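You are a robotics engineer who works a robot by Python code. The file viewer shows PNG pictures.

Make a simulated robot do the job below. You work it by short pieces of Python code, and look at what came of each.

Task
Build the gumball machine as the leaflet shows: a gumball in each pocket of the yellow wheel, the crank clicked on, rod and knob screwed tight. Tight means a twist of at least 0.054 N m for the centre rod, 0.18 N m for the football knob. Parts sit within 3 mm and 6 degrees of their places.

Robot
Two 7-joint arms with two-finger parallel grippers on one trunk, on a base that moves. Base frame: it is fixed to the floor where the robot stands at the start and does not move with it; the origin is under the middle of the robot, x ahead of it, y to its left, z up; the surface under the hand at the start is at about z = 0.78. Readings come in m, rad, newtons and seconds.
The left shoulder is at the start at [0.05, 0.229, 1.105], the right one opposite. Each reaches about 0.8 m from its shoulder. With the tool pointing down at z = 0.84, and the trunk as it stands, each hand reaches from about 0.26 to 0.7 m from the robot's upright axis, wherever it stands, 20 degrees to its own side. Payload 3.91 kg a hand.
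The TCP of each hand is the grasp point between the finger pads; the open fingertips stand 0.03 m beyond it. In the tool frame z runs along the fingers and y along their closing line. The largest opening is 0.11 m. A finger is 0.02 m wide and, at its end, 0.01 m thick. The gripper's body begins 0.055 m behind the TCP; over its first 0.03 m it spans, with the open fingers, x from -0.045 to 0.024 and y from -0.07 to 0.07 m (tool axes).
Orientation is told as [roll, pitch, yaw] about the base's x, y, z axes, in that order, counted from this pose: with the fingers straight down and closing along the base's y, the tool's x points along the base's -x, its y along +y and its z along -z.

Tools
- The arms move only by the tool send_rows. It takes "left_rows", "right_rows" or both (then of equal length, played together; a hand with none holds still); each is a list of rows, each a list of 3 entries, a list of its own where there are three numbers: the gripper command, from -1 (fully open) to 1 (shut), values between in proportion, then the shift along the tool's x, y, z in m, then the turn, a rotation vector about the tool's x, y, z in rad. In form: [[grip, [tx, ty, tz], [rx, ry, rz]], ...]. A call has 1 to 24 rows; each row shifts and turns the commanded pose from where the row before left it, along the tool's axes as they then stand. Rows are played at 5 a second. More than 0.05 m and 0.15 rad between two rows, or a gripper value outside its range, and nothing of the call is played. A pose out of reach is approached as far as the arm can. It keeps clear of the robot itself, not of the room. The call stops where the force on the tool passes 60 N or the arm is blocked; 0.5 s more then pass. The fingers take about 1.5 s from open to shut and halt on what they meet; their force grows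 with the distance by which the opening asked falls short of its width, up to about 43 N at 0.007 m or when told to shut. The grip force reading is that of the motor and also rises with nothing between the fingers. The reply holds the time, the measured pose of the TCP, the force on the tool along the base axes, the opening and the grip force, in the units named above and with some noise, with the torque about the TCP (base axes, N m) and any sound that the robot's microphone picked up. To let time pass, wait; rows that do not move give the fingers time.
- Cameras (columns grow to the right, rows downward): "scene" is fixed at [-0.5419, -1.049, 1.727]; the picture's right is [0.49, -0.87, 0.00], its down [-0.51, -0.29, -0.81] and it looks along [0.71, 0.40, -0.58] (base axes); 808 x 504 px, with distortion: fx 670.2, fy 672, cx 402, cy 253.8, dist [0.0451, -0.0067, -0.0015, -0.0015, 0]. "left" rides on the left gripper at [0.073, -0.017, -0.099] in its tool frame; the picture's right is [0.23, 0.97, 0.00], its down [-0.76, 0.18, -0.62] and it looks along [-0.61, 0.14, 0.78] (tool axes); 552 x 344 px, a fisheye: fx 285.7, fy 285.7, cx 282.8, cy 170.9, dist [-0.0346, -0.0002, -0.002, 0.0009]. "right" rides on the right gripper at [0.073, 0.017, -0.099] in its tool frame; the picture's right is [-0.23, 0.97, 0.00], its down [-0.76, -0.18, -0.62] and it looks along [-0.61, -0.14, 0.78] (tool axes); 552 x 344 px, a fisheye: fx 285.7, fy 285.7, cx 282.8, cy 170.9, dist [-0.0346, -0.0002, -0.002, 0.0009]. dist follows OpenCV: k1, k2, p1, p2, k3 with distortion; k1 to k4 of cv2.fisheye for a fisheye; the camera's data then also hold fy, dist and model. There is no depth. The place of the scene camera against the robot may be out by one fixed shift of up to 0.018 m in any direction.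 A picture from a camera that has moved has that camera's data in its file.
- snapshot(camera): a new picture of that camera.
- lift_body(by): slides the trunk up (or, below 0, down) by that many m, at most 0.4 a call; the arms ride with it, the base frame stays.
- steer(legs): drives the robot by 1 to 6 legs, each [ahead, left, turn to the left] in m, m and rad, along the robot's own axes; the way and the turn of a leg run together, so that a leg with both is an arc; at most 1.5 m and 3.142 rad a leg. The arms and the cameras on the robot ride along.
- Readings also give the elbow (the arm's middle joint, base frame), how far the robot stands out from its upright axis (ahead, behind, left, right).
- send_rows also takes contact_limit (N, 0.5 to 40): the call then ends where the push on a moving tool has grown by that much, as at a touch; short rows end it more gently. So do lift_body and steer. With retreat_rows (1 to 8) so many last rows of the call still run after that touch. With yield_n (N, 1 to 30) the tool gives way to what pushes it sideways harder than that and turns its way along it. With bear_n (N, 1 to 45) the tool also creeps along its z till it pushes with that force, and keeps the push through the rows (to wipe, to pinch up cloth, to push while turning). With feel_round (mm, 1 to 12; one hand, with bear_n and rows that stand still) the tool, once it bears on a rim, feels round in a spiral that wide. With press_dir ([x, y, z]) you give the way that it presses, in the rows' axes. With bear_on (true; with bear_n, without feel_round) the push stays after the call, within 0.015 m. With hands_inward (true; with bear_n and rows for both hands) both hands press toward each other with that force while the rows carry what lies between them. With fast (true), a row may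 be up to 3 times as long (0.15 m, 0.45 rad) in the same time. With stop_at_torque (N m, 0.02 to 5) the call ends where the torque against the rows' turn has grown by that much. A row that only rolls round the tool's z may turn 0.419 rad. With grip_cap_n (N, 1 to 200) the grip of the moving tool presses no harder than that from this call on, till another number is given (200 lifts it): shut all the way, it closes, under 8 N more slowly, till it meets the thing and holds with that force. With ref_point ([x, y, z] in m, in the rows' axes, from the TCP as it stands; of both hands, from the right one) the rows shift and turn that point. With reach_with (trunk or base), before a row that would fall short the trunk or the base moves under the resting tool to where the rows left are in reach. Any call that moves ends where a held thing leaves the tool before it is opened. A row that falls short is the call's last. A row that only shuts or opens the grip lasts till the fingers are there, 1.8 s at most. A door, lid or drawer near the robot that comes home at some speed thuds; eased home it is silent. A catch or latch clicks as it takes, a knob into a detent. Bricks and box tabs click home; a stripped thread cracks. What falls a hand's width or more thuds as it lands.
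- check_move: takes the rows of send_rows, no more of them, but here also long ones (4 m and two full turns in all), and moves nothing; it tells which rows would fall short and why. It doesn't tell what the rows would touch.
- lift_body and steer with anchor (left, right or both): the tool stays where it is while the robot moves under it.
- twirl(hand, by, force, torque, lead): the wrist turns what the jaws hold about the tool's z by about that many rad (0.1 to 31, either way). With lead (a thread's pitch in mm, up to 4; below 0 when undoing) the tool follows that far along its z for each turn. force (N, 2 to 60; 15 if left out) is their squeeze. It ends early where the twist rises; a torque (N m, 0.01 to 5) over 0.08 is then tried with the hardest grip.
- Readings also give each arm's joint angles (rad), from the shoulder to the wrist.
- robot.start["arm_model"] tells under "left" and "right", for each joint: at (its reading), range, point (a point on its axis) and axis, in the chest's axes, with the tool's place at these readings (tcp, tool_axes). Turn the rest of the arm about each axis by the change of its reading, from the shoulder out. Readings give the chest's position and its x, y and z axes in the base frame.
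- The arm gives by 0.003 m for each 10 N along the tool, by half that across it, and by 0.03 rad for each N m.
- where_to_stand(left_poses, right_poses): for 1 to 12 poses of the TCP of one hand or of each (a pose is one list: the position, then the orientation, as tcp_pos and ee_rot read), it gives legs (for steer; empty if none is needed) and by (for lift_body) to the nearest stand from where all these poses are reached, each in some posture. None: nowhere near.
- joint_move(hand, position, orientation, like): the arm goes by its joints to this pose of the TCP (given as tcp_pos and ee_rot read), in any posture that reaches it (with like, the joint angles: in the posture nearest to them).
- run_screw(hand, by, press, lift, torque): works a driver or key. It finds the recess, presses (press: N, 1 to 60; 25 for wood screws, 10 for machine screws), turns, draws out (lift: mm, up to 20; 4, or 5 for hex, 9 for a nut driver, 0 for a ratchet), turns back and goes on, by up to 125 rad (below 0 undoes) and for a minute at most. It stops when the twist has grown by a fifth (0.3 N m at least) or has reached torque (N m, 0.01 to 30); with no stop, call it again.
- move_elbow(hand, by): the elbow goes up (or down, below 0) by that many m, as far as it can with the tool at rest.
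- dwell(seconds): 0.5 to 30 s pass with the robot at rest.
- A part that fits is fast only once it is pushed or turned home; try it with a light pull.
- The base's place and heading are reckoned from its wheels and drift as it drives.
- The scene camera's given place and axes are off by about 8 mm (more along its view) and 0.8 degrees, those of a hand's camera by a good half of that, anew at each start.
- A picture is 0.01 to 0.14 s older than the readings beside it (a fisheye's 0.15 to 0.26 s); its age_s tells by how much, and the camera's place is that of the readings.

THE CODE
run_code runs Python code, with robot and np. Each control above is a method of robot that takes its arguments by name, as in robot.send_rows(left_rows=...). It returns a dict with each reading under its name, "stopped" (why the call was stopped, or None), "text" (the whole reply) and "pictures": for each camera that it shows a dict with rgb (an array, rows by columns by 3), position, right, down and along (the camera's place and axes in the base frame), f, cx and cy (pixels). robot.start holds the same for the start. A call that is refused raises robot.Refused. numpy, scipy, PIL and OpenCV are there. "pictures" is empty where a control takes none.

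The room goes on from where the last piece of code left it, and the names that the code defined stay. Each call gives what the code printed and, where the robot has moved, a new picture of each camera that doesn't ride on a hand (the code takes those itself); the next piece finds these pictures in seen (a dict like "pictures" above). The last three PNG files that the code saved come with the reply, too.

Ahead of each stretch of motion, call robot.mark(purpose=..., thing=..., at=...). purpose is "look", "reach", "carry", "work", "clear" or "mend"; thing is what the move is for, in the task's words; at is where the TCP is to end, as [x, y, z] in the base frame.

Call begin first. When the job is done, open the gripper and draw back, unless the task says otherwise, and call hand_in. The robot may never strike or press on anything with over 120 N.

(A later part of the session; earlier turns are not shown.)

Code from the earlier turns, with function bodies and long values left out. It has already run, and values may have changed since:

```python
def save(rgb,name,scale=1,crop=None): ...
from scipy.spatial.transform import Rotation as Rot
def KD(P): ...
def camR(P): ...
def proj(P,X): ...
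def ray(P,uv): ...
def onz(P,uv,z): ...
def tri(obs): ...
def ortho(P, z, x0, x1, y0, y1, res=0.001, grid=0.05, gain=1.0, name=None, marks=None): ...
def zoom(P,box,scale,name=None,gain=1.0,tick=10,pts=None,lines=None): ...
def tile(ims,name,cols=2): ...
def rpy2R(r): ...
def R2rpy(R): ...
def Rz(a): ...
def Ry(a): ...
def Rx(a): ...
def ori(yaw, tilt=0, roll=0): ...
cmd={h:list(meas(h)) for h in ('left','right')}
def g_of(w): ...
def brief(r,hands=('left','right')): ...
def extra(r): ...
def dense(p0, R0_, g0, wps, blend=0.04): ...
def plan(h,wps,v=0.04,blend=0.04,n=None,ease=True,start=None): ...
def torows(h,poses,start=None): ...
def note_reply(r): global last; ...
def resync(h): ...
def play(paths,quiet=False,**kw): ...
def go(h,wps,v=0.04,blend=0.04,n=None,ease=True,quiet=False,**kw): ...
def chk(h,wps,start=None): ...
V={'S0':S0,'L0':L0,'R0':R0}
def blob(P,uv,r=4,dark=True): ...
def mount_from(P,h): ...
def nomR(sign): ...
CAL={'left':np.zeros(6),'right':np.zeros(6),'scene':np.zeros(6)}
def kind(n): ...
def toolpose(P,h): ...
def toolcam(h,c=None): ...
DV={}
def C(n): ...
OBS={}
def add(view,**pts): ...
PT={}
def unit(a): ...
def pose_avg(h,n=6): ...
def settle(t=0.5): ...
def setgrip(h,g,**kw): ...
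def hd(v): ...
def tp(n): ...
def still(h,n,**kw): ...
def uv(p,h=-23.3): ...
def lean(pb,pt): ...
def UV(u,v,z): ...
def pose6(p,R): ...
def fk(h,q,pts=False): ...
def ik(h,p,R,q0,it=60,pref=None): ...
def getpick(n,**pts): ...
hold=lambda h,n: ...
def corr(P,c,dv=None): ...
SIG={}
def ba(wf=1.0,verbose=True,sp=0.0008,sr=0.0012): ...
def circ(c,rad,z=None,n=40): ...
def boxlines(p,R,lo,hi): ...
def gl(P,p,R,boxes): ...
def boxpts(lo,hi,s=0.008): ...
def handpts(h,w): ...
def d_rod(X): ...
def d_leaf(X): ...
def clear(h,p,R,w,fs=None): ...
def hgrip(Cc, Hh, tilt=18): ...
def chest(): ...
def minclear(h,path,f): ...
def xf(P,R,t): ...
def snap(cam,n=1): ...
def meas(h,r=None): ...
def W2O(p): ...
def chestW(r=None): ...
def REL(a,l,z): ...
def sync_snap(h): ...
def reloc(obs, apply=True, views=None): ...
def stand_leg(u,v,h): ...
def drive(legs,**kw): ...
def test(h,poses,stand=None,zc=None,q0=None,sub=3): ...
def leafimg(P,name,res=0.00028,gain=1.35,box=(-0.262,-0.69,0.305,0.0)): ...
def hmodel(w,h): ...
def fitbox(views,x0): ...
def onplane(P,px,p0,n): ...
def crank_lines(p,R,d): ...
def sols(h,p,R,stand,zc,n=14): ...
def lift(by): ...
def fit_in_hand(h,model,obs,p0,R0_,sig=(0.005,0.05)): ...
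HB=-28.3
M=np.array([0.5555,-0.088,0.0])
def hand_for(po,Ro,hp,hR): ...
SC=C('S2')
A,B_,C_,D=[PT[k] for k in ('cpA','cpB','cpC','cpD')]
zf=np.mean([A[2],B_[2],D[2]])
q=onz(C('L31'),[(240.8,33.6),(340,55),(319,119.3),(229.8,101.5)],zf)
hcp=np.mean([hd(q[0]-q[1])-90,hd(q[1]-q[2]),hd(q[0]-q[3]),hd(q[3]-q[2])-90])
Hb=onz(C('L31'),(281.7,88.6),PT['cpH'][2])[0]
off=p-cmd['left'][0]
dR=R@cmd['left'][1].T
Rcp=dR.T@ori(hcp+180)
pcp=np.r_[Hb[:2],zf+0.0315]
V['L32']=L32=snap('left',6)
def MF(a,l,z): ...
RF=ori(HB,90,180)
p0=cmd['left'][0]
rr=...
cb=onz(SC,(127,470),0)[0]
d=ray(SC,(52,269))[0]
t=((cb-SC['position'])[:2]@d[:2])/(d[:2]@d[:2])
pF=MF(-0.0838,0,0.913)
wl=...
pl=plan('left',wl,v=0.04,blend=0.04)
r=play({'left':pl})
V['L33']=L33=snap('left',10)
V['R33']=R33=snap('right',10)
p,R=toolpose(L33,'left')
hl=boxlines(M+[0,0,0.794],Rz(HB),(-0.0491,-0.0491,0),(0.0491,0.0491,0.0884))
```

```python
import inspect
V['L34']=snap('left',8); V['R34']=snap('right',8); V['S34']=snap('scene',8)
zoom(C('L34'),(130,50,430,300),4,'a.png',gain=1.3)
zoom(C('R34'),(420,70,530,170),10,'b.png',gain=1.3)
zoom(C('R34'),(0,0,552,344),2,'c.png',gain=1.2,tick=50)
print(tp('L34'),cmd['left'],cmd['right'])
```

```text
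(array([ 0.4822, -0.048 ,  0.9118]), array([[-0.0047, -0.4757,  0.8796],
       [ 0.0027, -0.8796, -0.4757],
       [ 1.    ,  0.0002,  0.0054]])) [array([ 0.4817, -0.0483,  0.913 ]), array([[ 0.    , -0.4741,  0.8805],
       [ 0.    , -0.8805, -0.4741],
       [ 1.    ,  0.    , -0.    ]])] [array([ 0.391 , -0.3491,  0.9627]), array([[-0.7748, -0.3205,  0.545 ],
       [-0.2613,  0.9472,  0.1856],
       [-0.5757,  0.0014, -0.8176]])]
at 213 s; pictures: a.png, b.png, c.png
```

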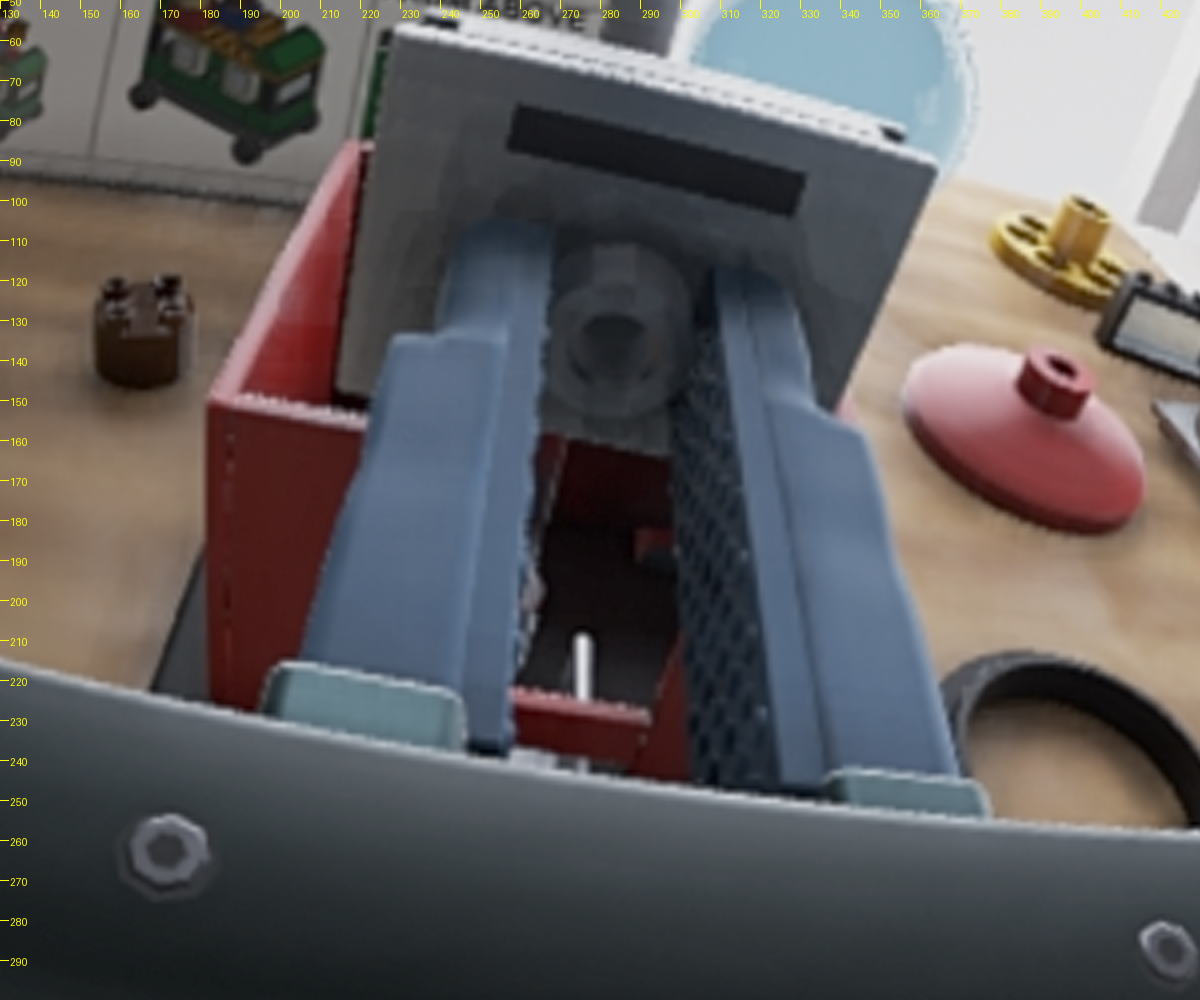

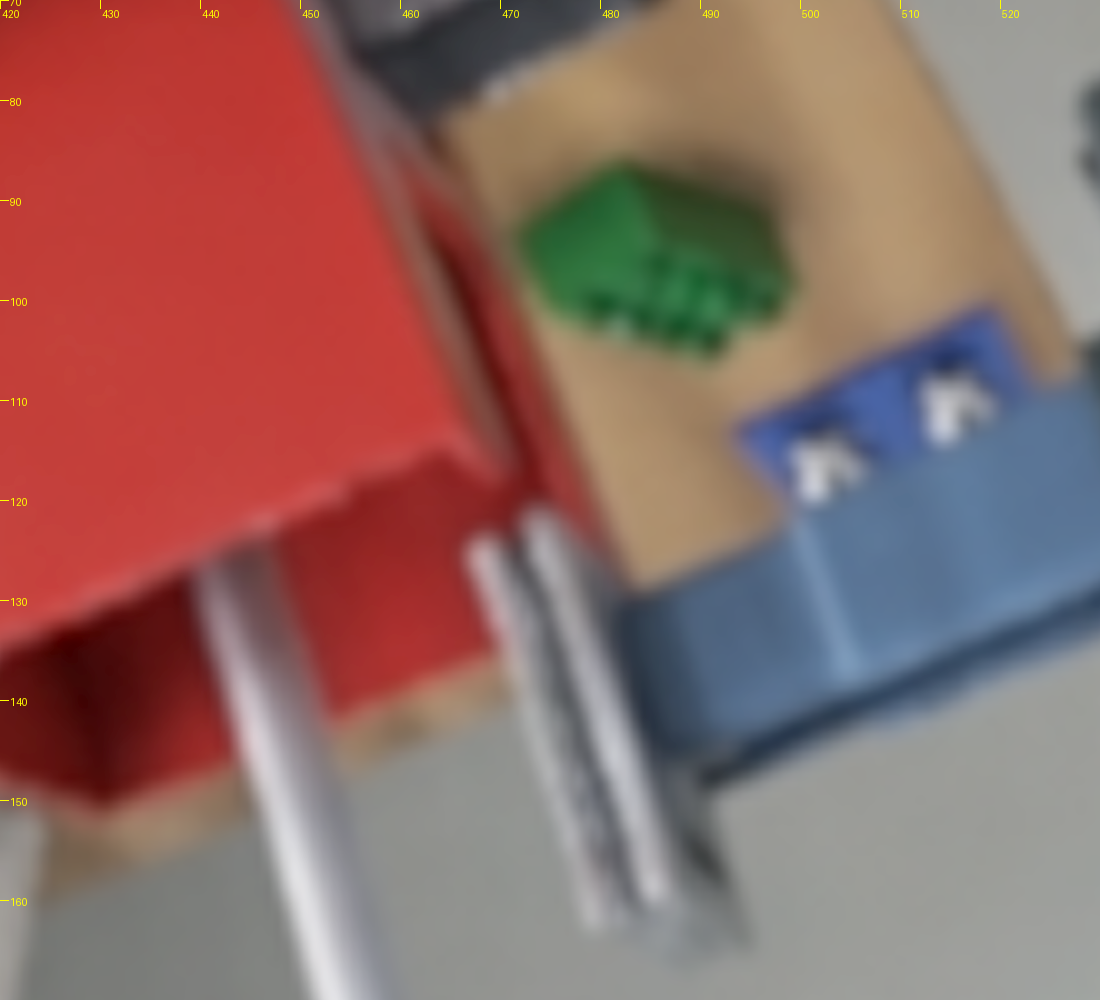

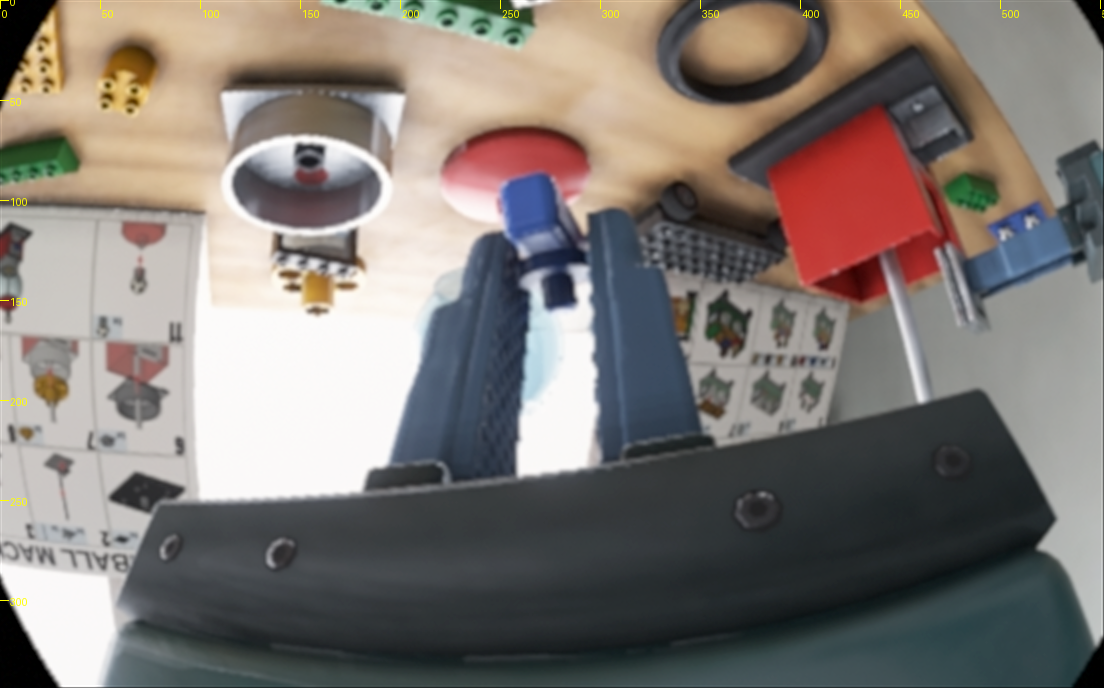

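```python
pT,RT=tp('L34')
def PL(x,y,z): return pT+RT@np.array([x,y,z])
zt=0.8835
wall=[[MF(-0.049,-0.049,zt),MF(-0.049,-0.026,zt),MF(-0.0455,-0.026,zt),MF(-0.0455,-0.0455,zt),MF(0.0455,-0.0455,zt)],
      [MF(-0.049,-0.049,zt),MF(0.049,-0.049,zt)],[MF(-0.049,-0.049,zt),MF(-0.049,-0.049,0.795)],
      [MF(-0.049,-0.026,zt),MF(-0.049,-0.026,0.832),MF(-0.049,0.026,0.832),MF(-0.049,0.026,zt),MF(-0.049,0.049,zt),MF(-0.049,0.049,0.795)],
      [MF(-0.049,0.049,zt),MF(0.049,0.049,zt)],[MF(-0.049,0.026,zt),MF(-0.0455,0.026,zt),MF(-0.0455,0.0455,zt)]]
def dens(ln,n=10): 
    ln=np.array(ln); return np.vstack([np.linspace(a,b,n) for a,b in zip(ln[:-1],ln[1:])])
pl=[[PL(-0.0207,s*0.032,z),PL(0.0286,s*0.032,z)] for s in(1,-1) for z in (0.0308,0.0418)]+[[PL(x,0.032,0.0308),PL(x,-0.032,0.0308)] for x in(-0.0207,0.0286)]+[[PL(x,0.032,0.0308),PL(x,0.032,0.0418)] for x in(-0.0207,0.0286)]
for n,box,s,nm in(('R34',(440,95,500,170),15,'a.png'),('L34',(170,50,370,250),5.5,'b.png')):
    P=C(n); zoom(P,box,s,nm,gain=1.4,lines=[proj(P,dens(l)) for l in wall+pl],tick=5 if n=='R34' else 10)
zoom(C('R34'),(440,95,500,170),15,'c.png',gain=1.4,tick=5)
```

```text
at 213 s; pictures: a.png, b.png, c.png
```

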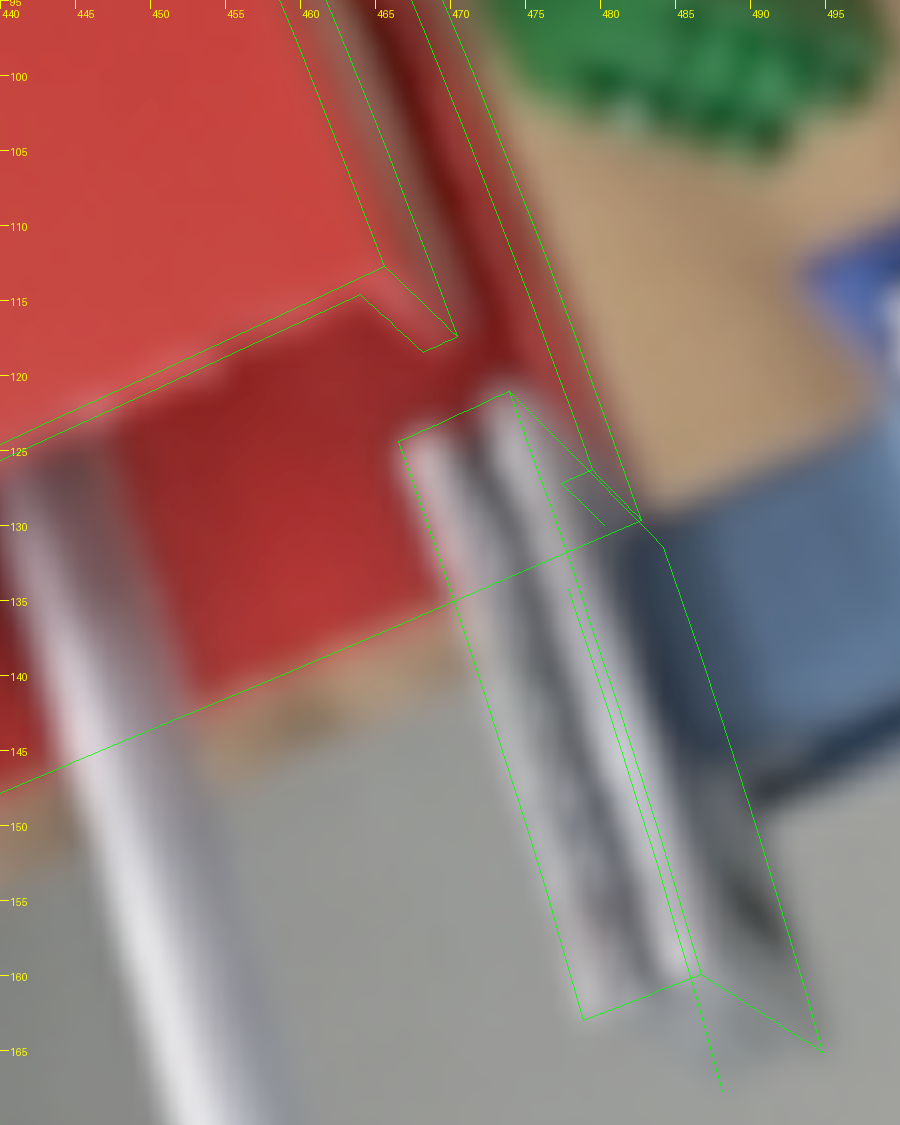

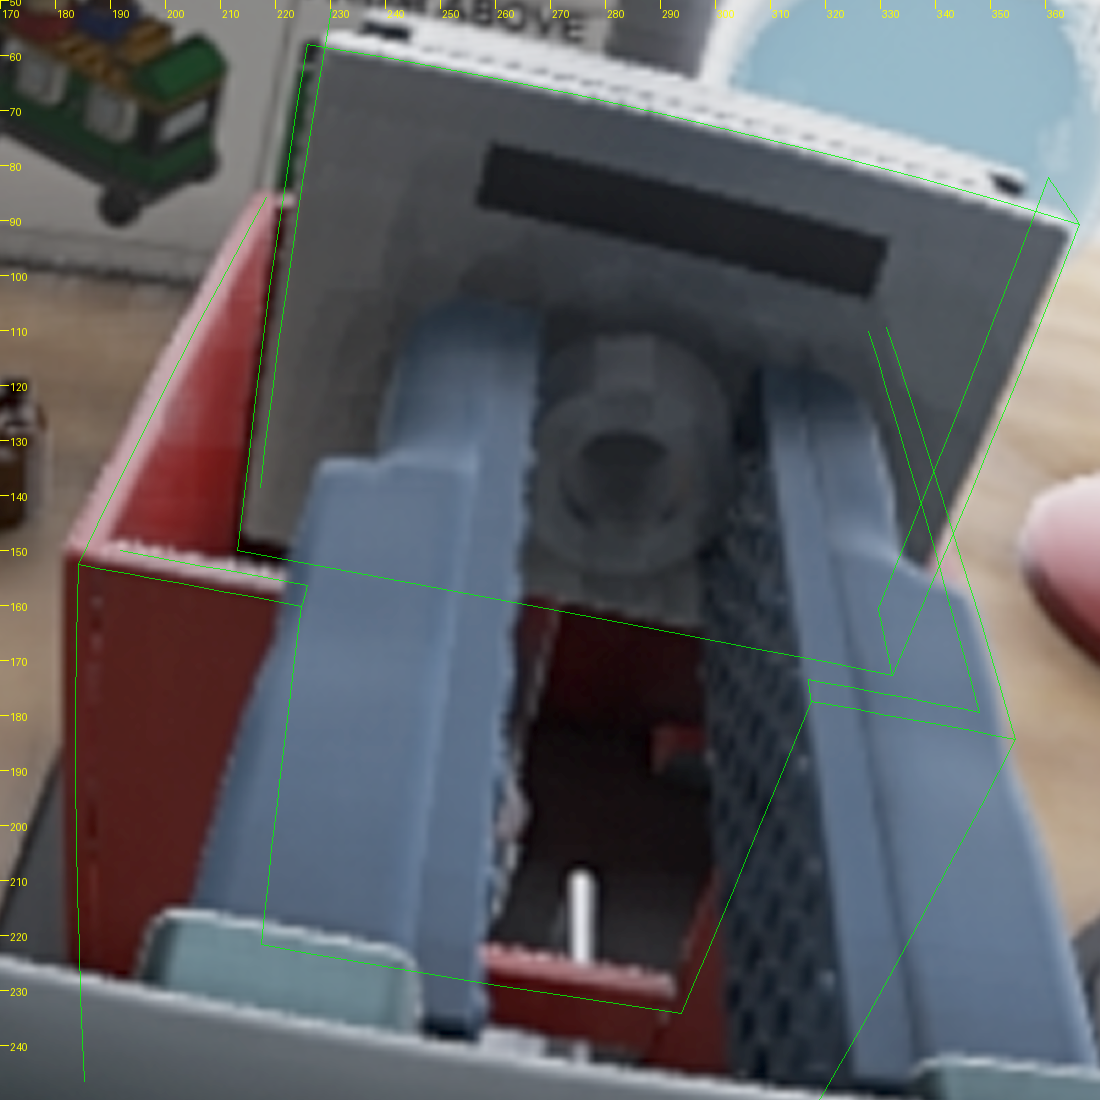

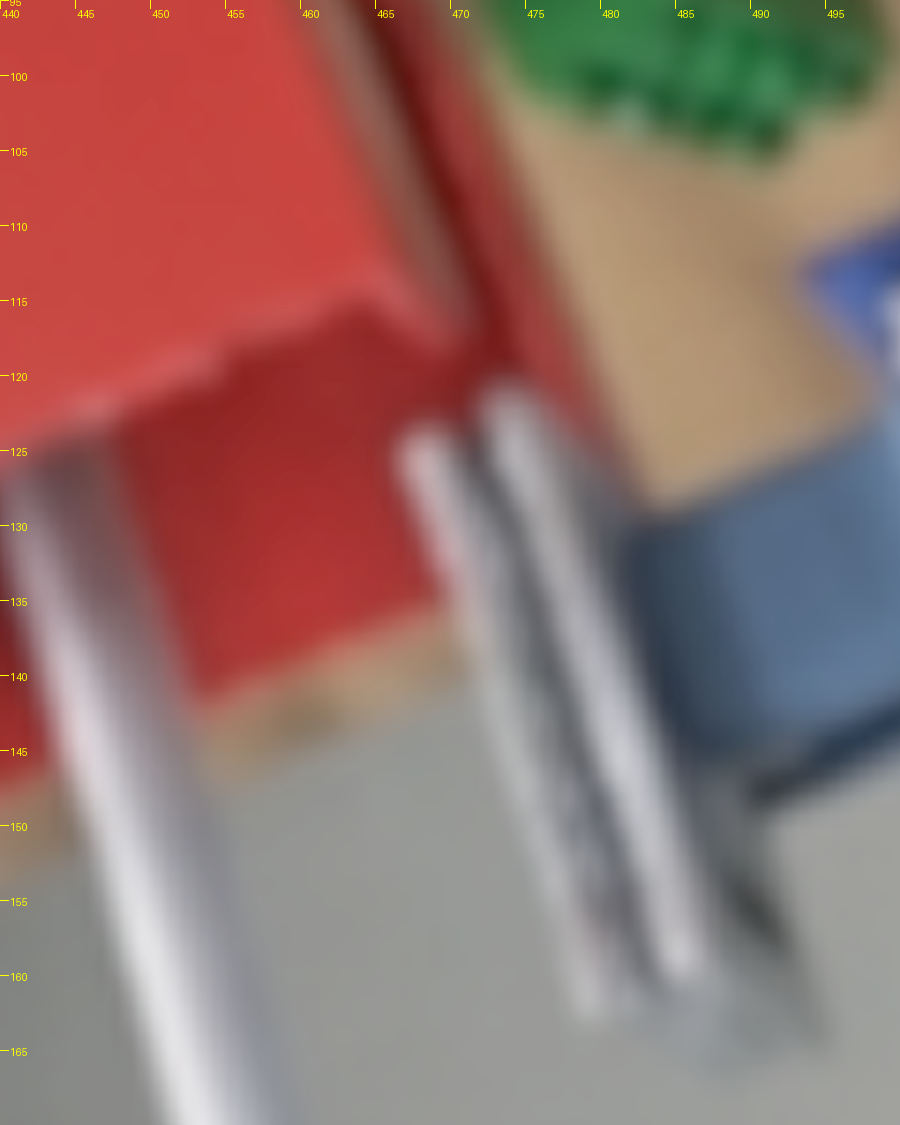

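```python
robot.mark(purpose='carry',thing='coin plate',at=W2O(MF(-0.0832,0.0007,0.854)))
r=go('left',[(MF(-0.0832,0.0007,0.908),RF,1),(MF(-0.0832,0.0007,0.851),RF,1)],v=0.005,blend=0.002,contact_limit=4)
settle()
V['L35']=snap('left',6); V['R35']=snap('right',6)
print(tp('L35'))
zoom(C('L35'),(130,30,430,280),4,'a.png',gain=1.3)
zoom(C('R35'),(420,50,530,170),9,'b.png',gain=1.3)
```

```text
> left joints allow a turn about the tool's z of: [0.698, -6.283]
  > stops so far: 1
  > stopped in row 4 (left hand): the force on the tool changed by as much as was asked; the commanded pose now lies on the row's line, as far along as the tool got
t=214.2 stop=stopped in row 4 (left hand): the force on the tool changed by as much as was asked; the commanded pose now lies on the row's line, as far along as the tool got
 left p=[ 0.4844 -0.053   0.9032] rpy=[163.2  89.4 -45.8] F=[-1.1, 0.6, -0.5] T=[0.03, 0.03, -0.02] open=0.0169 gf=43.1 q=[-0.57  0.04 -0.08  2.04 -0.24  0.11 -2.91]
  err left [0. 0. 0.] [0. 0. 0.]
(array([ 0.4809, -0.0478,  0.9035]), array([[-0.009 , -0.4682,  0.8836],
       [ 0.0046, -0.8836, -0.4682],
       [ 0.9999, -0.0002,  0.0101]]))
at 215 s; pictures: scene, a.png, b.png
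```

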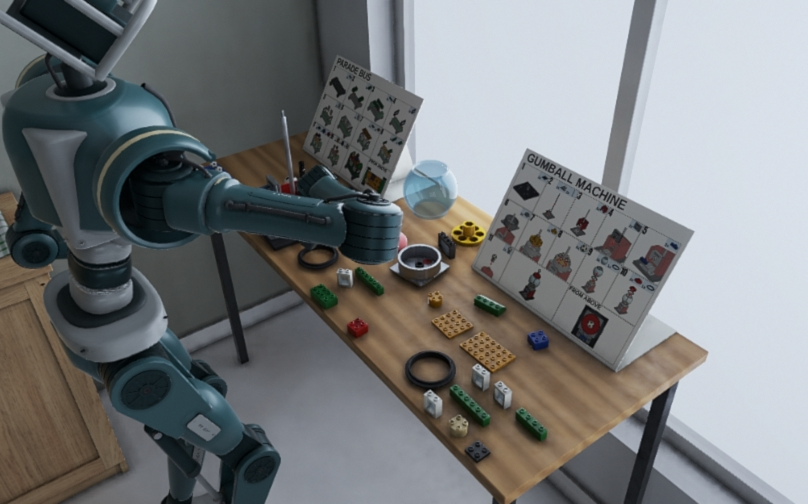

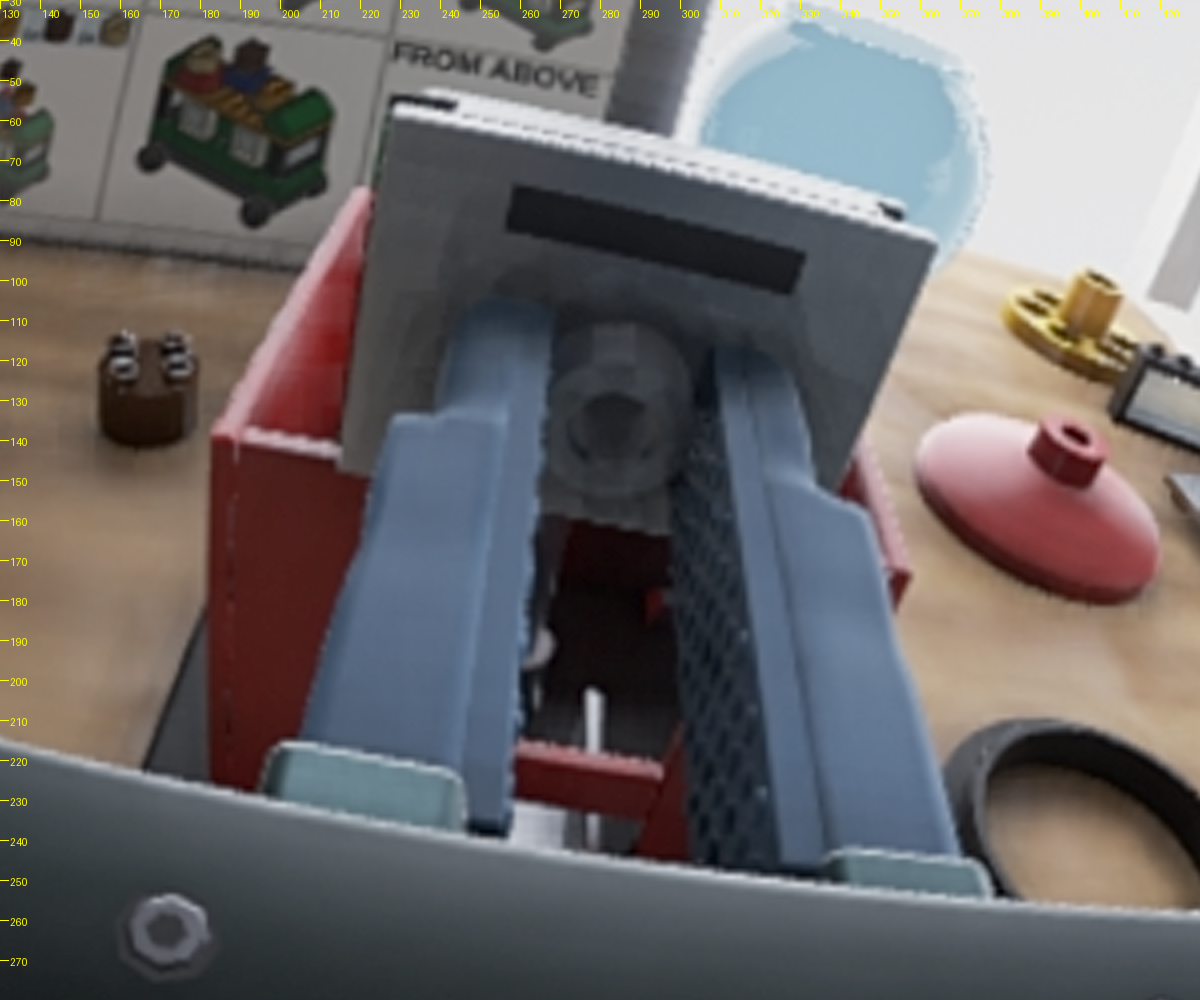

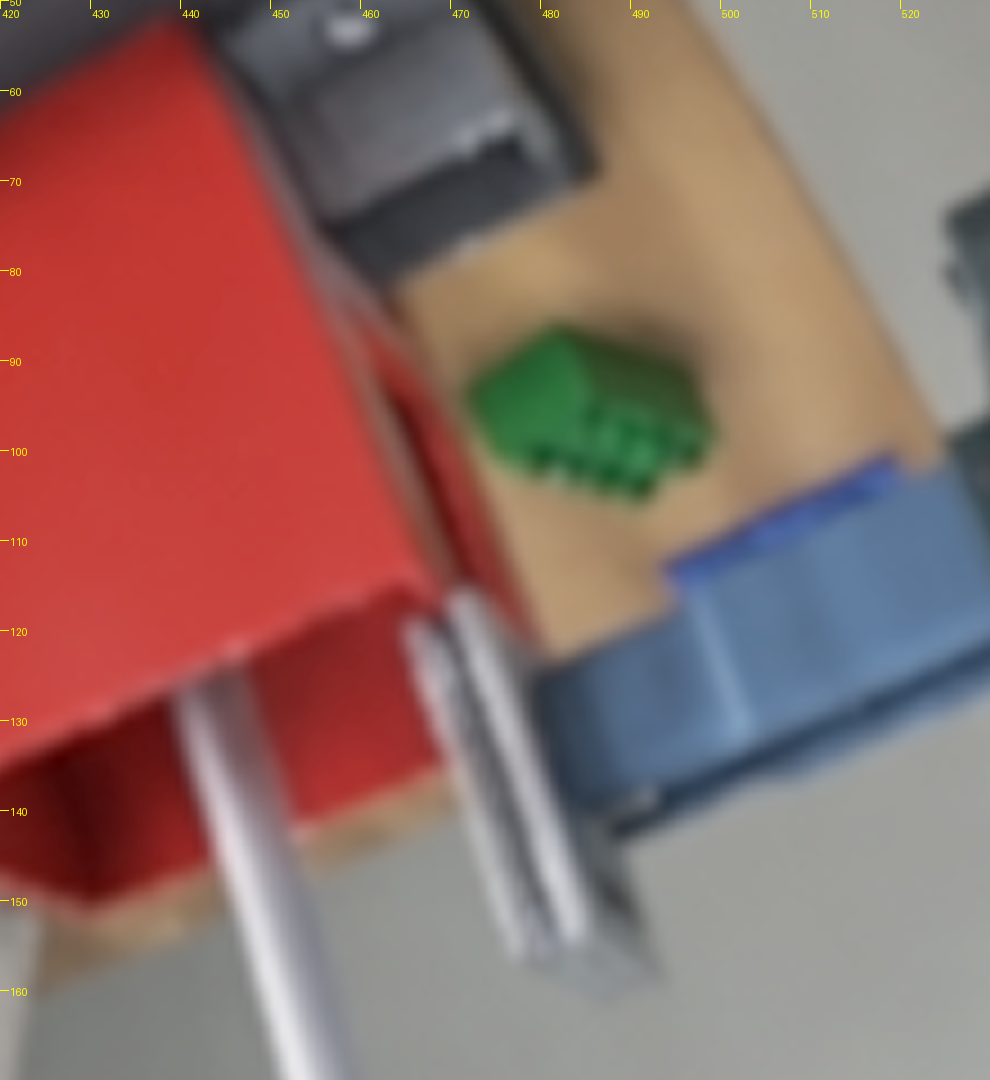

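```python
def inM(p): d=np.array(p)-M; return np.array([d@unit(HB),d@unit(HB+90),p[2]])
pT,RT=tp('L35'); print(inM(pT), inM(cmd['left'][0]))
pl=[[PL(-0.0207,s*0.032,z),PL(0.0286,s*0.032,z)] for s in(1,-1) for z in (0.0308,0.0418)]+[[PL(x,0.032,0.0308),PL(x,-0.032,0.0308)] for x in(-0.0207,0.0286)]+[[PL(x,0.032,0.0308),PL(x,0.032,0.0418)] for x in(-0.0207,0.0286)]
for n,box,s,nm in(('R35',(450,95,495,145),20,'a.png'),('L35',(170,50,370,250),5.5,'b.png')):
    P=C(n); zoom(P,box,s,nm,gain=1.4,lines=[proj(P,dens(l)) for l in wall+pl],tick=5 if n=='R35' else 10)
tile([zoom(C('L35'),(175,125,235,165),15,gain=1.6,tick=5),zoom(C('L35'),(215,40,275,80),15,gain=1.0,tick=5),zoom(C('L35'),(315,65,375,105),15,gain=1.0,tick=5),zoom(C('L35'),(250,205,310,245),15,gain=1.8,tick=5)],'c.png')
```

```text
[-0.0848  0.      0.9035] [-0.0843 -0.0006  0.9032]
at 215 s; pictures: a.png, b.png, c.png
```

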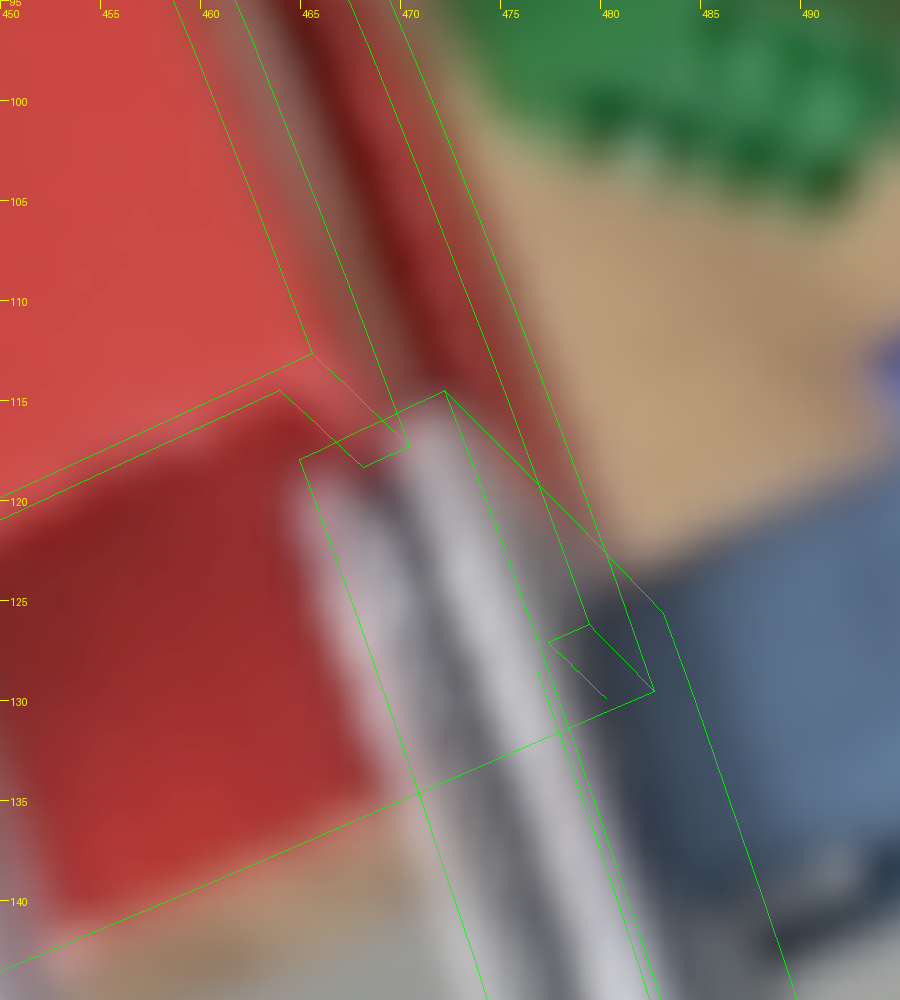

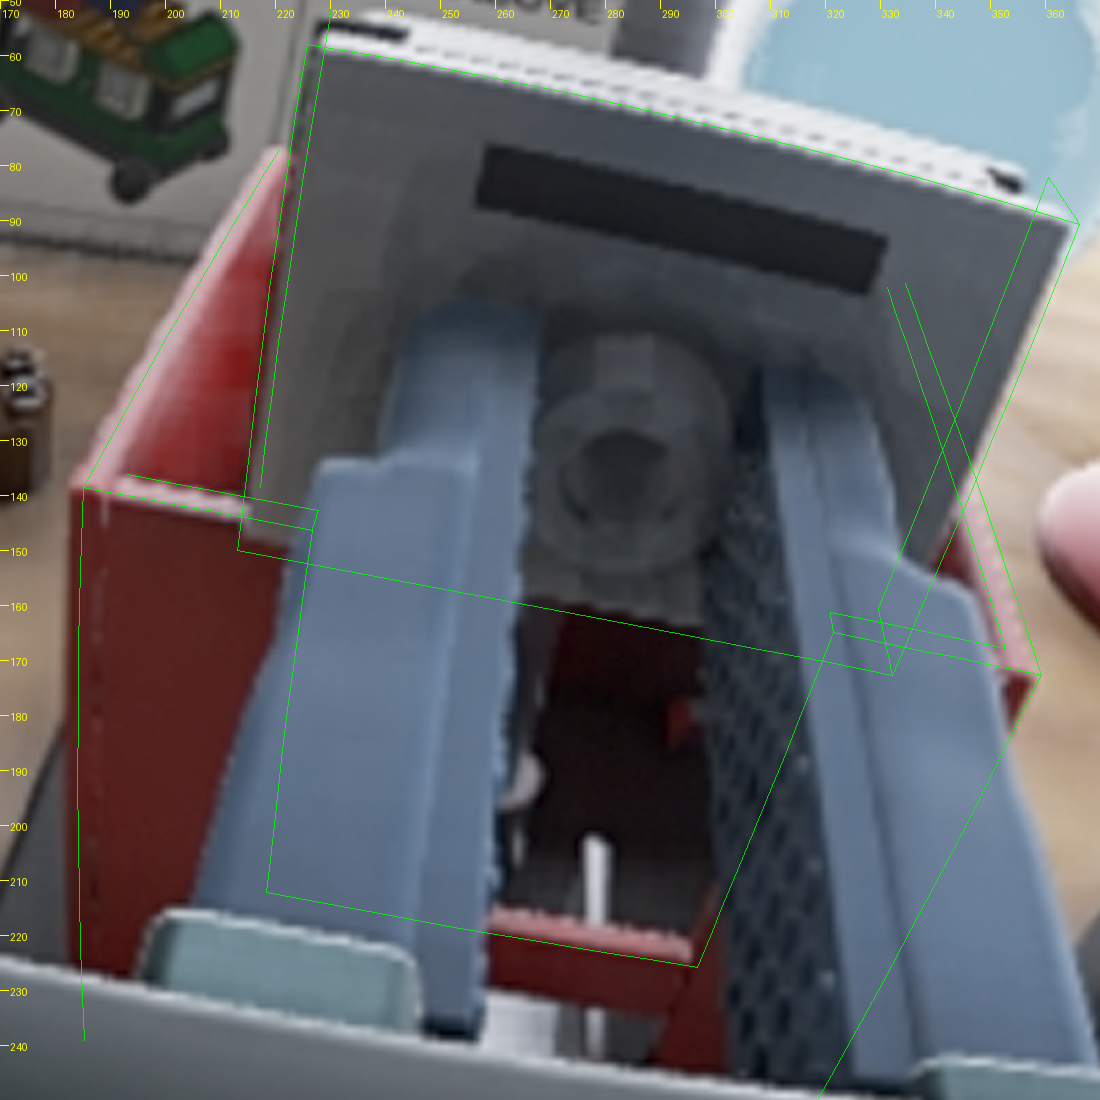

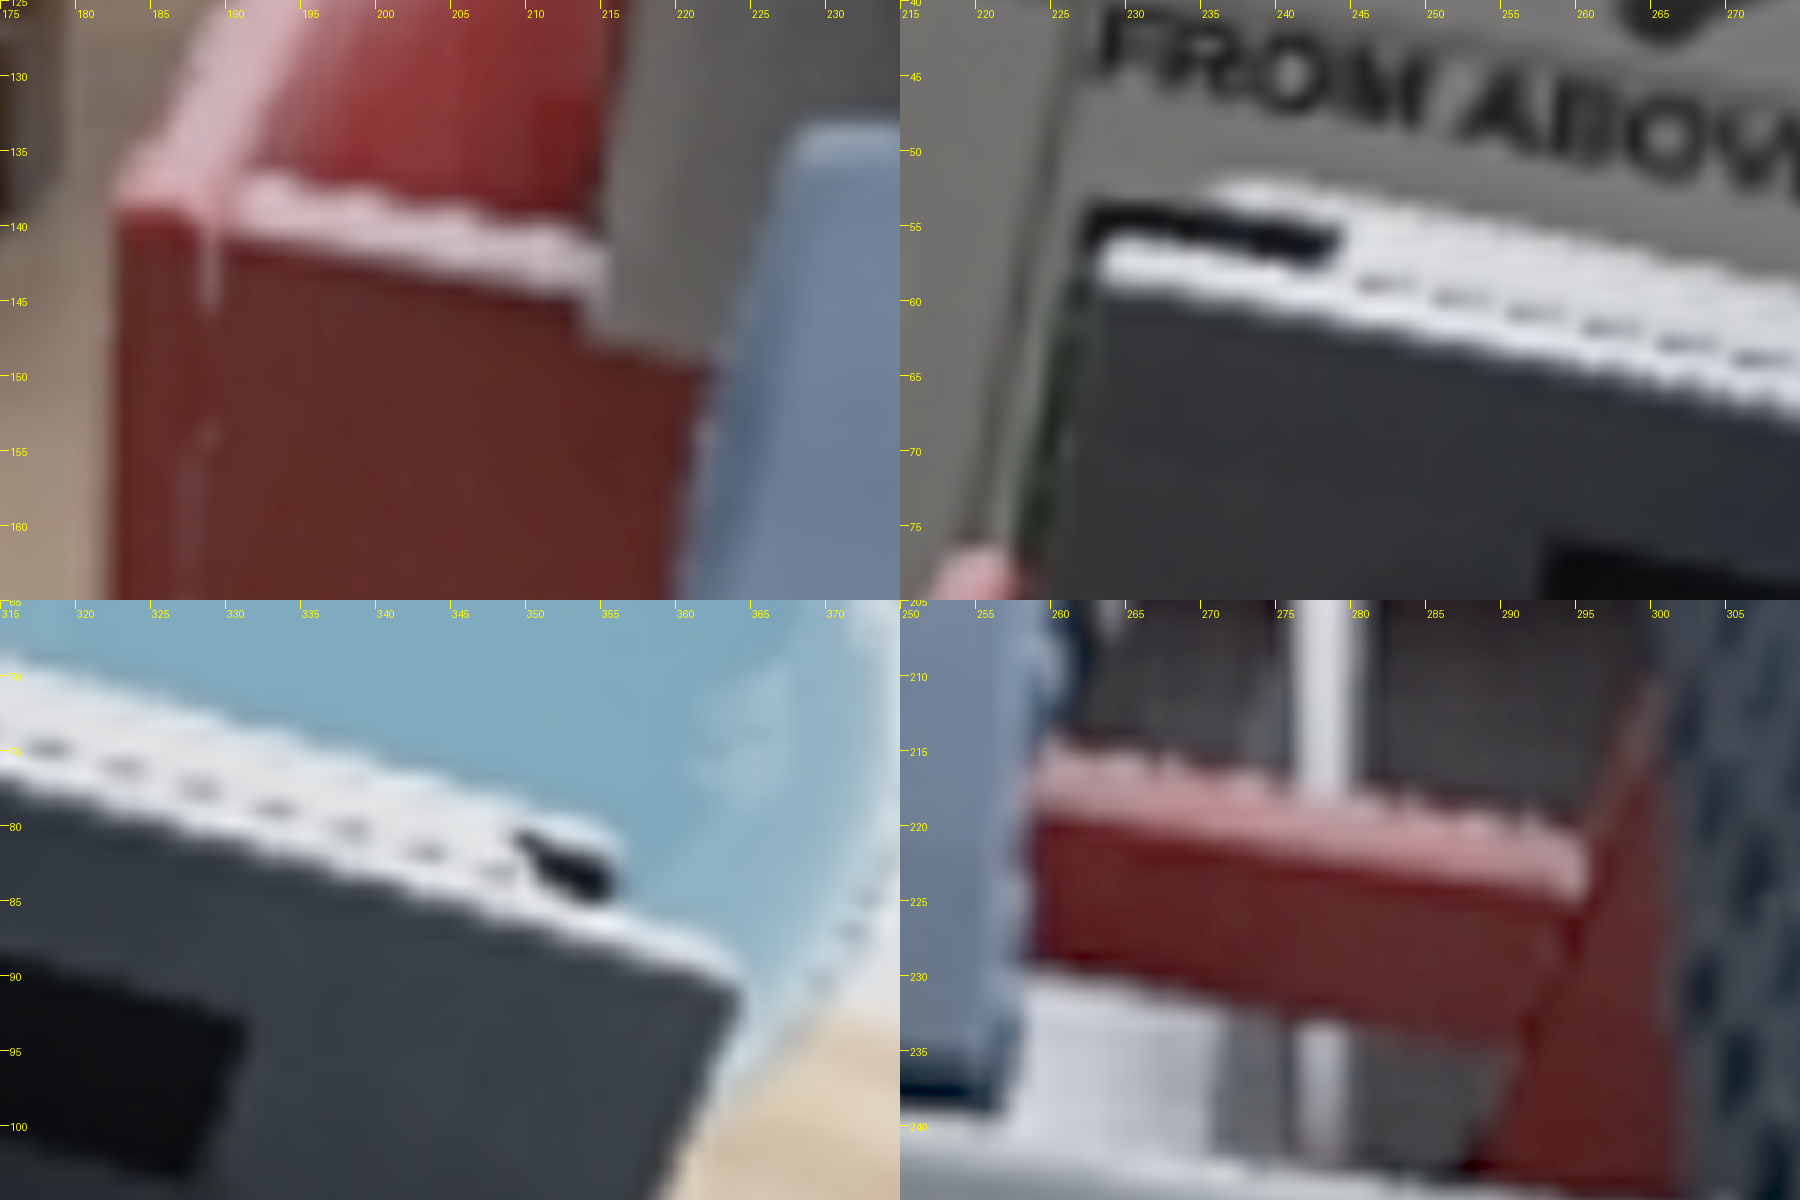

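```python
TC=toolcam('left')
def tx(px,x): return onplane(TC,px,np.array([x,0,0]),np.array([1.,0,0]))
print('top',np.round(tx([(240,60.8),(240,57.2),(240,54.5),(240,52.3),(244.3,56.3),(228.7,58.8),(364,90.7),(354,88.7),(354,85),(353,81.7),(353,79.7),(349.5,81),(356.5,81.5),(235.5,52.5)],0.0286)*1000,1))
for x in(-0.0200,-0.0207):
    print('bottom',np.round(tx([(214,147.8),(221,149.3),(275,162),(295,165.2),(205,143.2),(205,138.8),(183,138.8),(358,173)],x)*1000,1))
print('bridge',np.round(tx([(295.6,225),(295.4,220.8),(265,220),(265,216)],-0.0207-0.0505)*1000,1))
tile([zoom(C('L35'),(255,145,315,185),15,gain=2.2,tick=5),zoom(C('L35'),(320,145,380,185),15,gain=1.4,tick=5)],'c.png')
```

```text
top [[ 28.6 -25.7  30.4]
 [ 28.6 -26.5  35.7]
 [ 28.6 -27.1  40. ]
 [ 28.6 -27.6  43.7]
 [ 28.6 -24.9  38.4]
 [ 28.6 -30.7  30.4]
 [ 28.6  30.6  29.9]
 [ 28.6  25.2  28.6]
 [ 28.6  26.6  34. ]
 [ 28.6  27.2  38.9]
 [ 28.6  28.   42.3]
 [ 28.6  25.2  38.3]
 [ 28.6  29.5  40.9]
 [ 28.6 -29.6  42.1]]
bottom [[-20.  -31.9  31.9]
 [-20.  -28.1  31.8]
 [-20.    0.4  29.6]
 [-20.   11.   30.1]
 [-20.  -37.3  34.5]
 [-20.  -38.3  38.5]
 [-20.  -49.7  34.9]
 [-20.   48.   34.3]]
bottom [[-20.7 -32.   32.9]
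 [-20.7 -28.2  32.7]
 [-20.7   0.5  30.6]
 [-20.7  11.2  31.1]
 [-20.7 -37.5  35.5]
 [-20.7 -38.5  39.5]
 [-20.7 -50.   35.8]
 [-20.7  48.5  35.3]]
bridge [[-71.2  25.3  34.9]
 [-71.2  25.2  38.6]
 [-71.2   4.8  35. ]
 [-71.2   4.6  38.5]]
at 215 s; pictures: c.png
```

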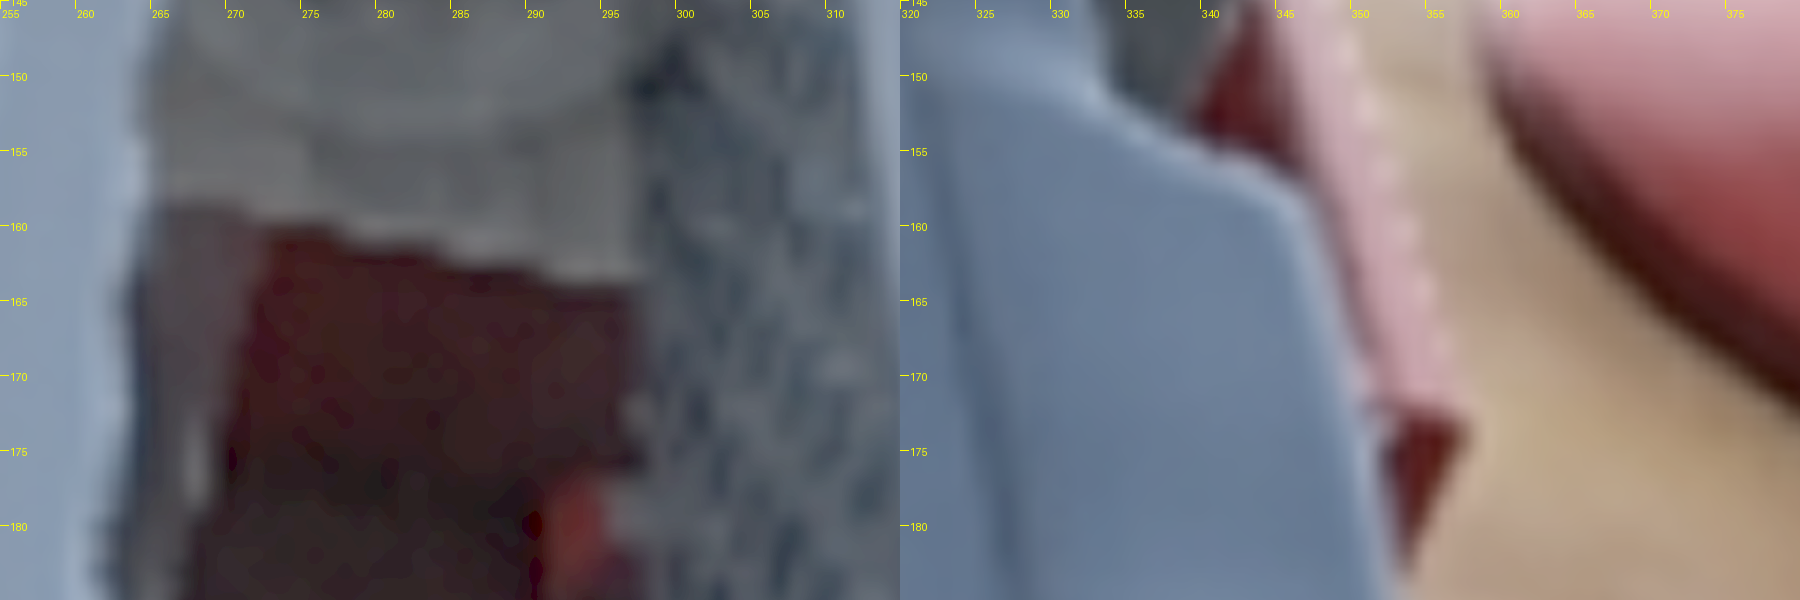

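```python
cmd['left']=[MF(-0.0848,0.0,0.9035),RF.copy()]
robot.mark(purpose='carry',thing='coin plate',at=W2O(MF(-0.0862,0.0007,0.854)))
path=[(MF(-0.0855,0.0004,0.9045),RF,1),(MF(-0.0862,0.0007,0.9040),RF,1)]+[(MF(-0.0862,0.0007,z),RF,1) for z in [0.902,0.900,0.897,0.893]+list(np.arange(0.888,0.8495,-0.0048))]
r=play({'left':path},contact_limit=4)
settle()
V['L36']=snap('left',6); V['R36']=snap('right',6)
print(tp('L36'),inM(tp('L36')[0]))
zoom(C('L36'),(130,30,430,280),4,'a.png',gain=1.3)
zoom(C('R36'),(420,50,530,170),9,'b.png',gain=1.3)
```

```text
> left joints allow a turn about the tool's z of: [0.698, -6.283]
  > stops so far: 1
  > stopped in row 6 (left hand): the force on the tool changed by as much as was asked; the commanded pose now lies on the row's line, as far along as the tool got
t=216.4 stop=stopped in row 6 (left hand): the force on the tool changed by as much as was asked; the commanded pose now lies on the row's line, as far along as the tool got
 left p=[ 0.4846 -0.0505  0.9031] rpy=[-155.1   89.4   -4.3] F=[0.4, 0.6, 0.7] T=[0.03, -0.04, -0.02] open=0.0169 gf=42.5 q=[-0.57  0.04 -0.07  2.04 -0.33  0.12 -2.83]
  err left [0. 0. 0.] [0. 0. 0.]
(array([ 0.4819, -0.046 ,  0.9031]), array([[-0.0043, -0.4693,  0.883 ],
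       [ 0.004 , -0.883 , -0.4693],
       [ 1.    ,  0.0016,  0.0057]])) [-0.0847  0.0021  0.9031]
at 217 s; pictures: scene, a.png, b.png
```

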